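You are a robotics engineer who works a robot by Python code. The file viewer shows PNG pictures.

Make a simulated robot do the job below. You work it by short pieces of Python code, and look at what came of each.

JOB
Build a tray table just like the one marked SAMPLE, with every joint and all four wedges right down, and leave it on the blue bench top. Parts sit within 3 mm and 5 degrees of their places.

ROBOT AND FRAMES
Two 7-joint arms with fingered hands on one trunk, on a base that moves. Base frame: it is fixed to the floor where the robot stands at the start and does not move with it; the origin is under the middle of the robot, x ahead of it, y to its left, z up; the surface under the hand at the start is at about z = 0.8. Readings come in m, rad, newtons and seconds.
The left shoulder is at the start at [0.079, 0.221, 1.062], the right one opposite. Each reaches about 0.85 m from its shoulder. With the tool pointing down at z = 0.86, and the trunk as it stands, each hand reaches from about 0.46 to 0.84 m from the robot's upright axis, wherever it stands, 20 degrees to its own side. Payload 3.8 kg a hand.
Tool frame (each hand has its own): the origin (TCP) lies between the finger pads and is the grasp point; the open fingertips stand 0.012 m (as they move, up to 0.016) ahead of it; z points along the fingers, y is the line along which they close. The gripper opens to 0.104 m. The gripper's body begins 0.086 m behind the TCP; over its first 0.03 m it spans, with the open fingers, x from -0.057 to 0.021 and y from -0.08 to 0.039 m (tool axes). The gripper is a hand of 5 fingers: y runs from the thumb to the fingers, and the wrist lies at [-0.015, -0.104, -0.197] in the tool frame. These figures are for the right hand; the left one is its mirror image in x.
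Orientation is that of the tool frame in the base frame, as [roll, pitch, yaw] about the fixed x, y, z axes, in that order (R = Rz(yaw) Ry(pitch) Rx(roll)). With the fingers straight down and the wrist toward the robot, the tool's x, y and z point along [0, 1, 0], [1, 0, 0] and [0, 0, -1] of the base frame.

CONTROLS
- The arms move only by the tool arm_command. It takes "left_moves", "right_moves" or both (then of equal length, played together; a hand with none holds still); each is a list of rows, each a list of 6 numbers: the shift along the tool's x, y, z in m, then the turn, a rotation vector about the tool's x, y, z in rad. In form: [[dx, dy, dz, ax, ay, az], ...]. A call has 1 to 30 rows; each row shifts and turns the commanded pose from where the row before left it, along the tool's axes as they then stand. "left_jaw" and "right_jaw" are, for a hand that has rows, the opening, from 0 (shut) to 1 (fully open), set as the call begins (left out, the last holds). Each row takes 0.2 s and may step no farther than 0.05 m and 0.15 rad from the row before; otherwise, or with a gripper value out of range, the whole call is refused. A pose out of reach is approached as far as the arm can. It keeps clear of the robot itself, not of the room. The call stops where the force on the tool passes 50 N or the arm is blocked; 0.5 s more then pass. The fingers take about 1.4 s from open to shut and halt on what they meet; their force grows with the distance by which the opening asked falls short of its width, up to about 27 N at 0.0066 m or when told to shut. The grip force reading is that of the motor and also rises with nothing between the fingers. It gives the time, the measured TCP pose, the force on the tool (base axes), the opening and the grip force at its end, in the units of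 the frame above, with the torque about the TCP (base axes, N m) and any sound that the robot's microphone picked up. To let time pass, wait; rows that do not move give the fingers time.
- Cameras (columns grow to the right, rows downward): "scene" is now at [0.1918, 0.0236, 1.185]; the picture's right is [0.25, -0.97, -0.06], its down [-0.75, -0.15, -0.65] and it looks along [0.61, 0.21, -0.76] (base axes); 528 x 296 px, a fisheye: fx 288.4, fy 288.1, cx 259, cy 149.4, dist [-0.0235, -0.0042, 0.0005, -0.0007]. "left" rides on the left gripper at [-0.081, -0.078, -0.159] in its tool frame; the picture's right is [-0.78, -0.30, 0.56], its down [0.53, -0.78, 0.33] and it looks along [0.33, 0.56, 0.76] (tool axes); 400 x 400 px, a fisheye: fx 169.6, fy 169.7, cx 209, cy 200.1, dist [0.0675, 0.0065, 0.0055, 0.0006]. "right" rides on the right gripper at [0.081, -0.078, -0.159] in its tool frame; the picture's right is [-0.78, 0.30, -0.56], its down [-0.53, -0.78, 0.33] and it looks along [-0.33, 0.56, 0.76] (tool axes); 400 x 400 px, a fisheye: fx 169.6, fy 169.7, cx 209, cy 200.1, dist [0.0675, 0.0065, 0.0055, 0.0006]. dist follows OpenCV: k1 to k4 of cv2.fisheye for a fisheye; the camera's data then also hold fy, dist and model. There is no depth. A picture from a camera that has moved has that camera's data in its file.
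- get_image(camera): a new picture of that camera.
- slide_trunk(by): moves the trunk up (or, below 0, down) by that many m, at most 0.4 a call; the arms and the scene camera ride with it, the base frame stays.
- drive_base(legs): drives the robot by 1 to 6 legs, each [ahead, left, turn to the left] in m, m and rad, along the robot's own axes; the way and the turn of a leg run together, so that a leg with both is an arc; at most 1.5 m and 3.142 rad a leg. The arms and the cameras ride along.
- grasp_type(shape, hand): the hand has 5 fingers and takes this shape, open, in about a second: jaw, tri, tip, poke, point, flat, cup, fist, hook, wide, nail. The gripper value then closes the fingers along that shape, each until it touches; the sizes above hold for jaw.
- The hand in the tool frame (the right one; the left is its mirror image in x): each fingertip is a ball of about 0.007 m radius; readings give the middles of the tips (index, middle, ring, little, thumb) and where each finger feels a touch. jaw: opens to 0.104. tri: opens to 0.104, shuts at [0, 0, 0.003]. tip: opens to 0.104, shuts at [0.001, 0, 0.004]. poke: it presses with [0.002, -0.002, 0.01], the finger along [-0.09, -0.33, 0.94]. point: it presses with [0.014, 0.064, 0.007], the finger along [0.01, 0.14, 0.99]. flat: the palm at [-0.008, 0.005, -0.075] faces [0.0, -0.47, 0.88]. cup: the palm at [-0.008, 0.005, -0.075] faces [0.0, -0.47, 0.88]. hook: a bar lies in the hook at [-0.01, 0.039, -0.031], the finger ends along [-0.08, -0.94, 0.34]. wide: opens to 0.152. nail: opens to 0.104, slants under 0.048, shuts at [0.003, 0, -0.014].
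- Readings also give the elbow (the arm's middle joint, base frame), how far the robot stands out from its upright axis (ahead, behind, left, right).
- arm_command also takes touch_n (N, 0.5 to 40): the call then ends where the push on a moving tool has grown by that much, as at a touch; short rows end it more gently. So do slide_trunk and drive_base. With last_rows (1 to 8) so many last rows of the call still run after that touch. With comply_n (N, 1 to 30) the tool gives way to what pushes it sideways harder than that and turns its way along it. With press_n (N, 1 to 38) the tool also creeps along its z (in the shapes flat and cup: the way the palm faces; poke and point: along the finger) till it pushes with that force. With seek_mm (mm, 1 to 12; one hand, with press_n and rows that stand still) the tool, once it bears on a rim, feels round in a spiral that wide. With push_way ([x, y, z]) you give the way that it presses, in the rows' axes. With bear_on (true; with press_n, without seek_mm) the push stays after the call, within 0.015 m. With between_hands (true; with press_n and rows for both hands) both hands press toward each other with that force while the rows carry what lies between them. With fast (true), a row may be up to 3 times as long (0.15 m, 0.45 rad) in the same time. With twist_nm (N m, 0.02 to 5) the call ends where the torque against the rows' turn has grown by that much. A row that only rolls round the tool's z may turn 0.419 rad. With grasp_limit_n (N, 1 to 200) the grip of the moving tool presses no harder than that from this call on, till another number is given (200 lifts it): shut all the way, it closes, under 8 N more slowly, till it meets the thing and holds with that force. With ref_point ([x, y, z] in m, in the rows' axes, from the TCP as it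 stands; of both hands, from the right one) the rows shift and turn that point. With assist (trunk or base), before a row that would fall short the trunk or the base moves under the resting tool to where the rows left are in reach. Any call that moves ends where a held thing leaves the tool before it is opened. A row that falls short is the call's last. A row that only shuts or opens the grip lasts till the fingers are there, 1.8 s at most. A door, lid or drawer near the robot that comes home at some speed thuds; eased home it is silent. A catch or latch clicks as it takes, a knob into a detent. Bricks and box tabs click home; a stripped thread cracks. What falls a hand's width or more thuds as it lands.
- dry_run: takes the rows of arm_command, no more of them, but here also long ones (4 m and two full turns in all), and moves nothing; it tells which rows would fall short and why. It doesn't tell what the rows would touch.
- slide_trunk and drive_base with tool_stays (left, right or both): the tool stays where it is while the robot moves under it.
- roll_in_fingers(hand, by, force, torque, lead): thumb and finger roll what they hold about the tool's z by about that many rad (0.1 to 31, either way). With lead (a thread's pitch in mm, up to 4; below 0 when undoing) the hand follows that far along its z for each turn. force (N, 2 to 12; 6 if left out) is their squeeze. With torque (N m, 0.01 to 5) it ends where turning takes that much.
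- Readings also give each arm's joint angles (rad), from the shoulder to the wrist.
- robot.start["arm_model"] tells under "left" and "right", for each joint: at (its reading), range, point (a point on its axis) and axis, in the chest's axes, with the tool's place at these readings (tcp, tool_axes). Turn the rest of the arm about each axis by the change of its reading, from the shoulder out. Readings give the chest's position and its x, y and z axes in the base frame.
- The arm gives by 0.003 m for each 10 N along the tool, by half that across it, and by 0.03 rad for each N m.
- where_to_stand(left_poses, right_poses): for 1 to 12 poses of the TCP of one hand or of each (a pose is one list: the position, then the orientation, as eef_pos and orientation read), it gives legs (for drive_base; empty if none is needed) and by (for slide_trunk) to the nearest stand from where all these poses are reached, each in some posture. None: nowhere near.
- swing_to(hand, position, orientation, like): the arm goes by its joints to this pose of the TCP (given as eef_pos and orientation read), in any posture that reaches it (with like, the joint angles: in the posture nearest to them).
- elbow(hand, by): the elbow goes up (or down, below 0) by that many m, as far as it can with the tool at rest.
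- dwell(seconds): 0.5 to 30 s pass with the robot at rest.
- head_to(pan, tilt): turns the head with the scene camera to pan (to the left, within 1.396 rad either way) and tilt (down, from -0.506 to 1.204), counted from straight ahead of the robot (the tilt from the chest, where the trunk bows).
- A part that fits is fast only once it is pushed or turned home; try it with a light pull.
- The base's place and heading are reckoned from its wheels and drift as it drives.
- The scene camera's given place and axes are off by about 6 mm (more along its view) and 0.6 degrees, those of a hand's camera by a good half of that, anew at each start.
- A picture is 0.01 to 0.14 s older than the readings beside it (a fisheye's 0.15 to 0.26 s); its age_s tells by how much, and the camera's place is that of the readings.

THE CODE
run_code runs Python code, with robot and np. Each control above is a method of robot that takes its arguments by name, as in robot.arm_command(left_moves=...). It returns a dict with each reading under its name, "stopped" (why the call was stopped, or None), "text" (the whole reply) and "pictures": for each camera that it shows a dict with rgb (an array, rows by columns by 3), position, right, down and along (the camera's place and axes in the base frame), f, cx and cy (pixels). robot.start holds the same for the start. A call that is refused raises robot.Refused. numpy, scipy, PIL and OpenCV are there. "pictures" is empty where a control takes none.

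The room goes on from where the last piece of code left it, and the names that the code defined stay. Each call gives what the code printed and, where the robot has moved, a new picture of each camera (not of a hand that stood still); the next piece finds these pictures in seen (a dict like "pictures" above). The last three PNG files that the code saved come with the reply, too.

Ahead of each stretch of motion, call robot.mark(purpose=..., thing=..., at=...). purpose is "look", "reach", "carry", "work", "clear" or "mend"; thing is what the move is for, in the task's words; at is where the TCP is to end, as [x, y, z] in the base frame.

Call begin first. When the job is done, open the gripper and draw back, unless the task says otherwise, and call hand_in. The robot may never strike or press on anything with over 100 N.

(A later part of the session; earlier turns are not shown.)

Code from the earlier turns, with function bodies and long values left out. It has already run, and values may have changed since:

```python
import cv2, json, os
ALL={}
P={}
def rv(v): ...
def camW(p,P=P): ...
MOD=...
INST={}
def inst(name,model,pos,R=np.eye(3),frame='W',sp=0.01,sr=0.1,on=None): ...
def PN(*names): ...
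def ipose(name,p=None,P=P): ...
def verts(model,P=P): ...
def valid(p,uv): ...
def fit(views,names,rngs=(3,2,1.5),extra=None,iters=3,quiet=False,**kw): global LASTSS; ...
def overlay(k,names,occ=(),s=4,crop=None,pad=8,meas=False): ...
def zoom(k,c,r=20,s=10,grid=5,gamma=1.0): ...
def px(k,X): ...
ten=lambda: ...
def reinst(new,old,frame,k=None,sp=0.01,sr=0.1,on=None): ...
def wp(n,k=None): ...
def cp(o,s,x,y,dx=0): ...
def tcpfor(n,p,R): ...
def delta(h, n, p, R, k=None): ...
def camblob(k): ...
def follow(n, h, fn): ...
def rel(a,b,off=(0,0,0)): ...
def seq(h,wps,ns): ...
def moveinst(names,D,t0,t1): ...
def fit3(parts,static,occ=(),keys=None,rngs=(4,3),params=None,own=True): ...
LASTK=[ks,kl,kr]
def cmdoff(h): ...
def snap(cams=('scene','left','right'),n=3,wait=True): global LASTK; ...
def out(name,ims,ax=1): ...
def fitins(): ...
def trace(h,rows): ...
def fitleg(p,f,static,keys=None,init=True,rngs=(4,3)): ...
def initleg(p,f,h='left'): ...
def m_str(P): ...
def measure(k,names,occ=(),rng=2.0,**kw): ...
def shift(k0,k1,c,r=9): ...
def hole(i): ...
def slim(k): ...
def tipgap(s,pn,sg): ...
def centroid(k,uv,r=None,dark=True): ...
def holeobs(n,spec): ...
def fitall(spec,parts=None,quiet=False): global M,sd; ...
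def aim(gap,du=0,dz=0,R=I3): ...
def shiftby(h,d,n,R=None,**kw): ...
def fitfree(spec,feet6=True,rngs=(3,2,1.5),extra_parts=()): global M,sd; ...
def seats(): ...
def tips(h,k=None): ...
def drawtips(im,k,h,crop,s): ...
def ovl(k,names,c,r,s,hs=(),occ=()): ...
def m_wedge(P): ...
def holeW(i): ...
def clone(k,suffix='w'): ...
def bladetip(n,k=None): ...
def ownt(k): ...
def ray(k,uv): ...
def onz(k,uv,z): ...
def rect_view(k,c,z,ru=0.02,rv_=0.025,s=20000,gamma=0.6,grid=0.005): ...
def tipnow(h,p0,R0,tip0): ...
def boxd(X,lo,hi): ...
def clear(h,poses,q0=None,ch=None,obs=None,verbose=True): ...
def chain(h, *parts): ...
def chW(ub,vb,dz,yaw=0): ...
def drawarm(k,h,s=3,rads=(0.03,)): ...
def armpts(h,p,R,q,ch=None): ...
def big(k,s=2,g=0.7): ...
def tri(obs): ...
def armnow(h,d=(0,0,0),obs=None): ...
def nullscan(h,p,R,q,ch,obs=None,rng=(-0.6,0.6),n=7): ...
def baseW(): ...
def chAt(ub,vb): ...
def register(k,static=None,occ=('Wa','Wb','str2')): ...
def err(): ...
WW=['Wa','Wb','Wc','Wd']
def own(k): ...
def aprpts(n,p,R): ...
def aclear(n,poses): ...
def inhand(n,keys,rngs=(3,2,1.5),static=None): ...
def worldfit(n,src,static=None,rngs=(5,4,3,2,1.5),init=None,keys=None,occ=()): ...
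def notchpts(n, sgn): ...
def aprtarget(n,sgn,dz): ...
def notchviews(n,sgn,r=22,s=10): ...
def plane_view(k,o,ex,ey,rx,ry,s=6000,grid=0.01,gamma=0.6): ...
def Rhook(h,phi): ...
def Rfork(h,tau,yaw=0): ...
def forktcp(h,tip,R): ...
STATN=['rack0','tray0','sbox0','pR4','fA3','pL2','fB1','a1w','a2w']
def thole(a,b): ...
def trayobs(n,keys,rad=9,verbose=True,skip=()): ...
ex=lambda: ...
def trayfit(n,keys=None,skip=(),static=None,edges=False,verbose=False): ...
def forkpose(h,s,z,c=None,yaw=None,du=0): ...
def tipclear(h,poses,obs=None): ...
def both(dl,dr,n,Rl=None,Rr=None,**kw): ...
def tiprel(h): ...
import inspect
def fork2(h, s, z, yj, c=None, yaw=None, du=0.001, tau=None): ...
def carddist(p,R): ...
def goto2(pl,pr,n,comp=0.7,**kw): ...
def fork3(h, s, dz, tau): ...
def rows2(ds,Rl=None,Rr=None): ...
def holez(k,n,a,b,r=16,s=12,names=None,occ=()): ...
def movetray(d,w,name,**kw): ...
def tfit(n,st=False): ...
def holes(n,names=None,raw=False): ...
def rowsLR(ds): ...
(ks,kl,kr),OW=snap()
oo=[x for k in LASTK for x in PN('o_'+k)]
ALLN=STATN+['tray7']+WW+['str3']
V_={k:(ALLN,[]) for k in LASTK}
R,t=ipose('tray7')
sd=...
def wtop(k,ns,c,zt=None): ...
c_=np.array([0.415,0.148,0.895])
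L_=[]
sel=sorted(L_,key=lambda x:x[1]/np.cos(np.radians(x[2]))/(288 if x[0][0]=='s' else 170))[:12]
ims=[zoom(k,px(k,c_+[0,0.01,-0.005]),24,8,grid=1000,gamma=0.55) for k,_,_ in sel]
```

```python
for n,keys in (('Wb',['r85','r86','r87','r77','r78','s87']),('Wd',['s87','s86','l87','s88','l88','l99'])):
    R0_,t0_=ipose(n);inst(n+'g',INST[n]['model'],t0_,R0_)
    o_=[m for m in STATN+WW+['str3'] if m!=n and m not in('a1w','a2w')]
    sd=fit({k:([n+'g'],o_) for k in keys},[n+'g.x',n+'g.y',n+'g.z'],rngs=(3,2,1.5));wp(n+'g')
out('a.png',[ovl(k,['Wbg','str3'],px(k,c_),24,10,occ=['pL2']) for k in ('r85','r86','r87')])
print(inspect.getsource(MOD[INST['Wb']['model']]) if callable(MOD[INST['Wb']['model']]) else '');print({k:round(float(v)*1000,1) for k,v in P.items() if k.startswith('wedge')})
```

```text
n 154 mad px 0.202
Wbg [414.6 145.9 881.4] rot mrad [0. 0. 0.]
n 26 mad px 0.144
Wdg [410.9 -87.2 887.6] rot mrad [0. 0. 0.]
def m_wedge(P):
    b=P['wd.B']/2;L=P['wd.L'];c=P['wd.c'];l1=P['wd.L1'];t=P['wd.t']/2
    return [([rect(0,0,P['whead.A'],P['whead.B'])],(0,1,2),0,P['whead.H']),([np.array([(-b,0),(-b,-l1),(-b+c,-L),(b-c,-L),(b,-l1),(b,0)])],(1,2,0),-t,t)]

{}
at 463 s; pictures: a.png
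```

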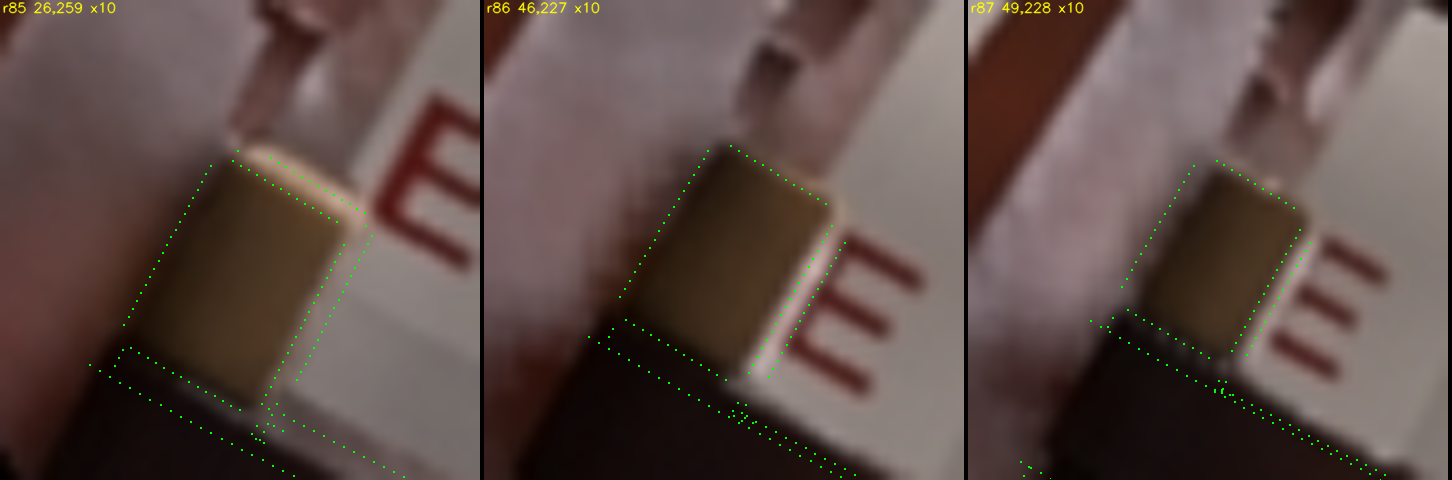

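```python
c2=np.array([0.414,-0.0965,0.892]);L_=[]
for k,p in ALL.items():
    if not(k[0] in 'slr' and k[1:].isdigit() and 52<=int(k[1:])<=104): continue
    q=px(k,c2);Rc,tc=camW(p)
    if valid(p,q[None])[0] and ((c2-tc)@Rc)[2]>0 and tc[1]>-0.105: L_.append((k,round(float(np.linalg.norm(c2-tc)),2),round(float(np.degrees(np.arcsin((tc-c2)[2]/np.linalg.norm(c2-tc)))))))
sel=sorted([x for x in L_ if int(x[0][1:])>=66 and int(x[0][1:])<100],key=lambda x:x[1]/np.cos(np.radians(x[2]))/(288 if x[0][0]=='s' else 170))[:12];print(sel)
ims=[ovl(k,['Wd'],px(k,c2),20,9) for k,_,_ in sel];ims=[np.pad(i,((0,360-i.shape[0]),(0,360-i.shape[1]),(0,0))) for i in ims]
out('a.png',[np.hstack(ims[i:i+4]) for i in (0,4,8)],ax=0)
```

```text
[('r86', 0.3, 0), ('r85', 0.31, 8), ('r84', 0.31, 12), ('r87', 0.33, 0), ('r80', 0.19, 59), ('r79', 0.21, 62), ('s68', 0.64, 46), ('s69', 0.64, 46), ('s70', 0.64, 46), ('s73', 0.64, 46), ('s74', 0.64, 46), ('s75', 0.64, 46)]
at 463 s; pictures: a.png
```

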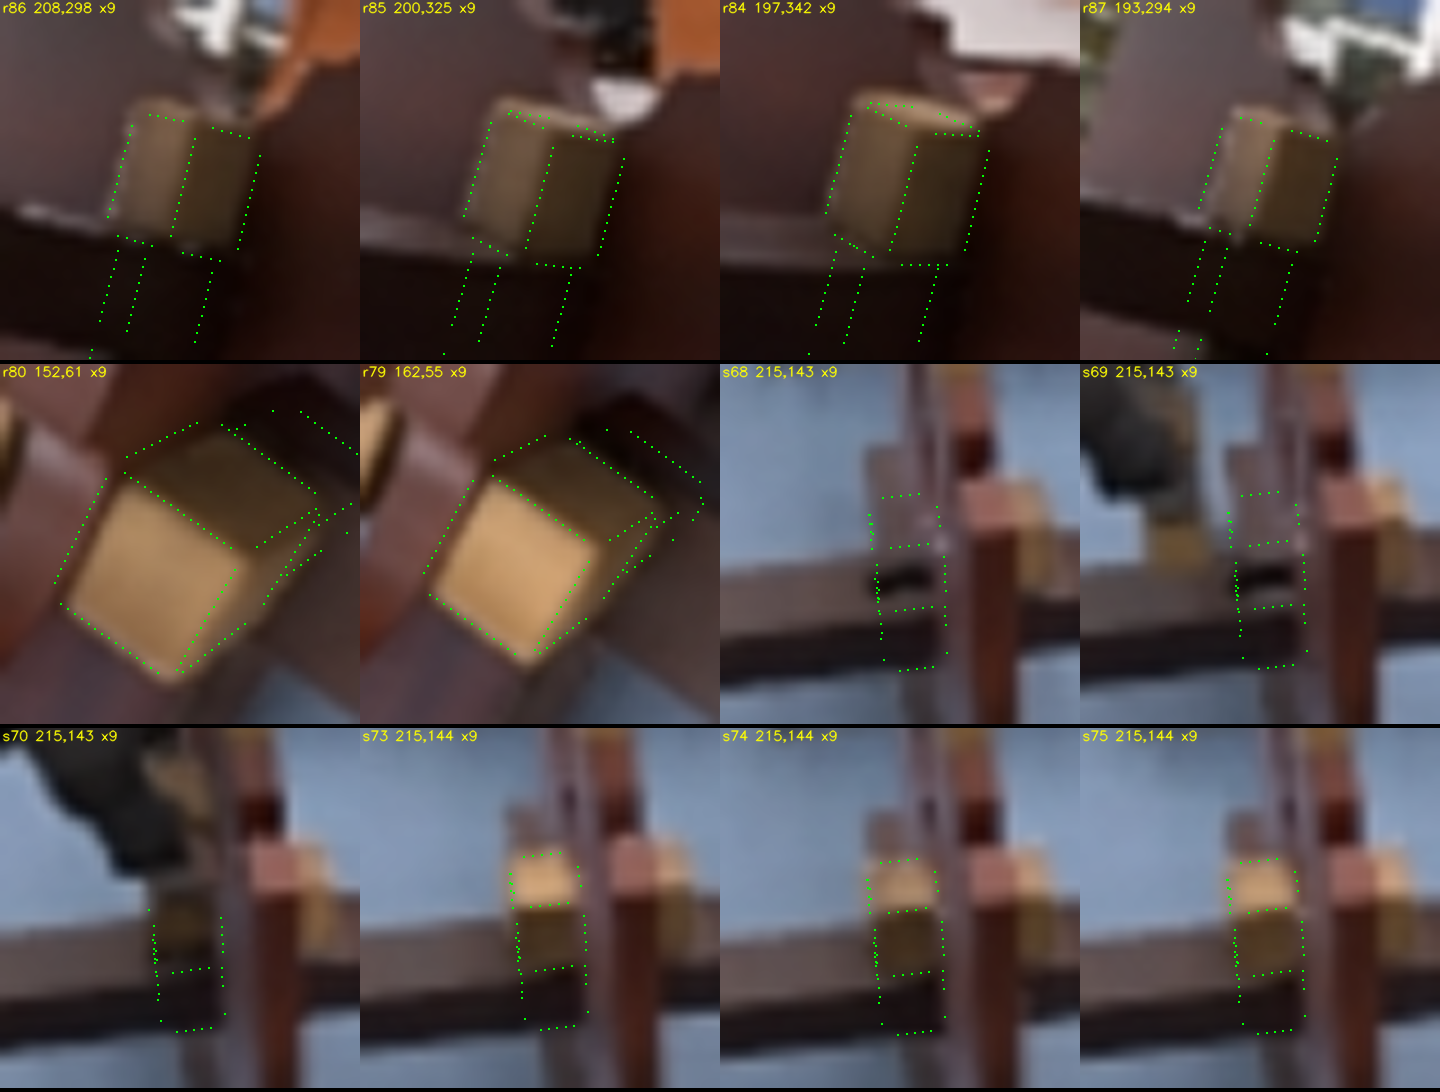

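Request:
hand_in()

```text
Handed in.
```

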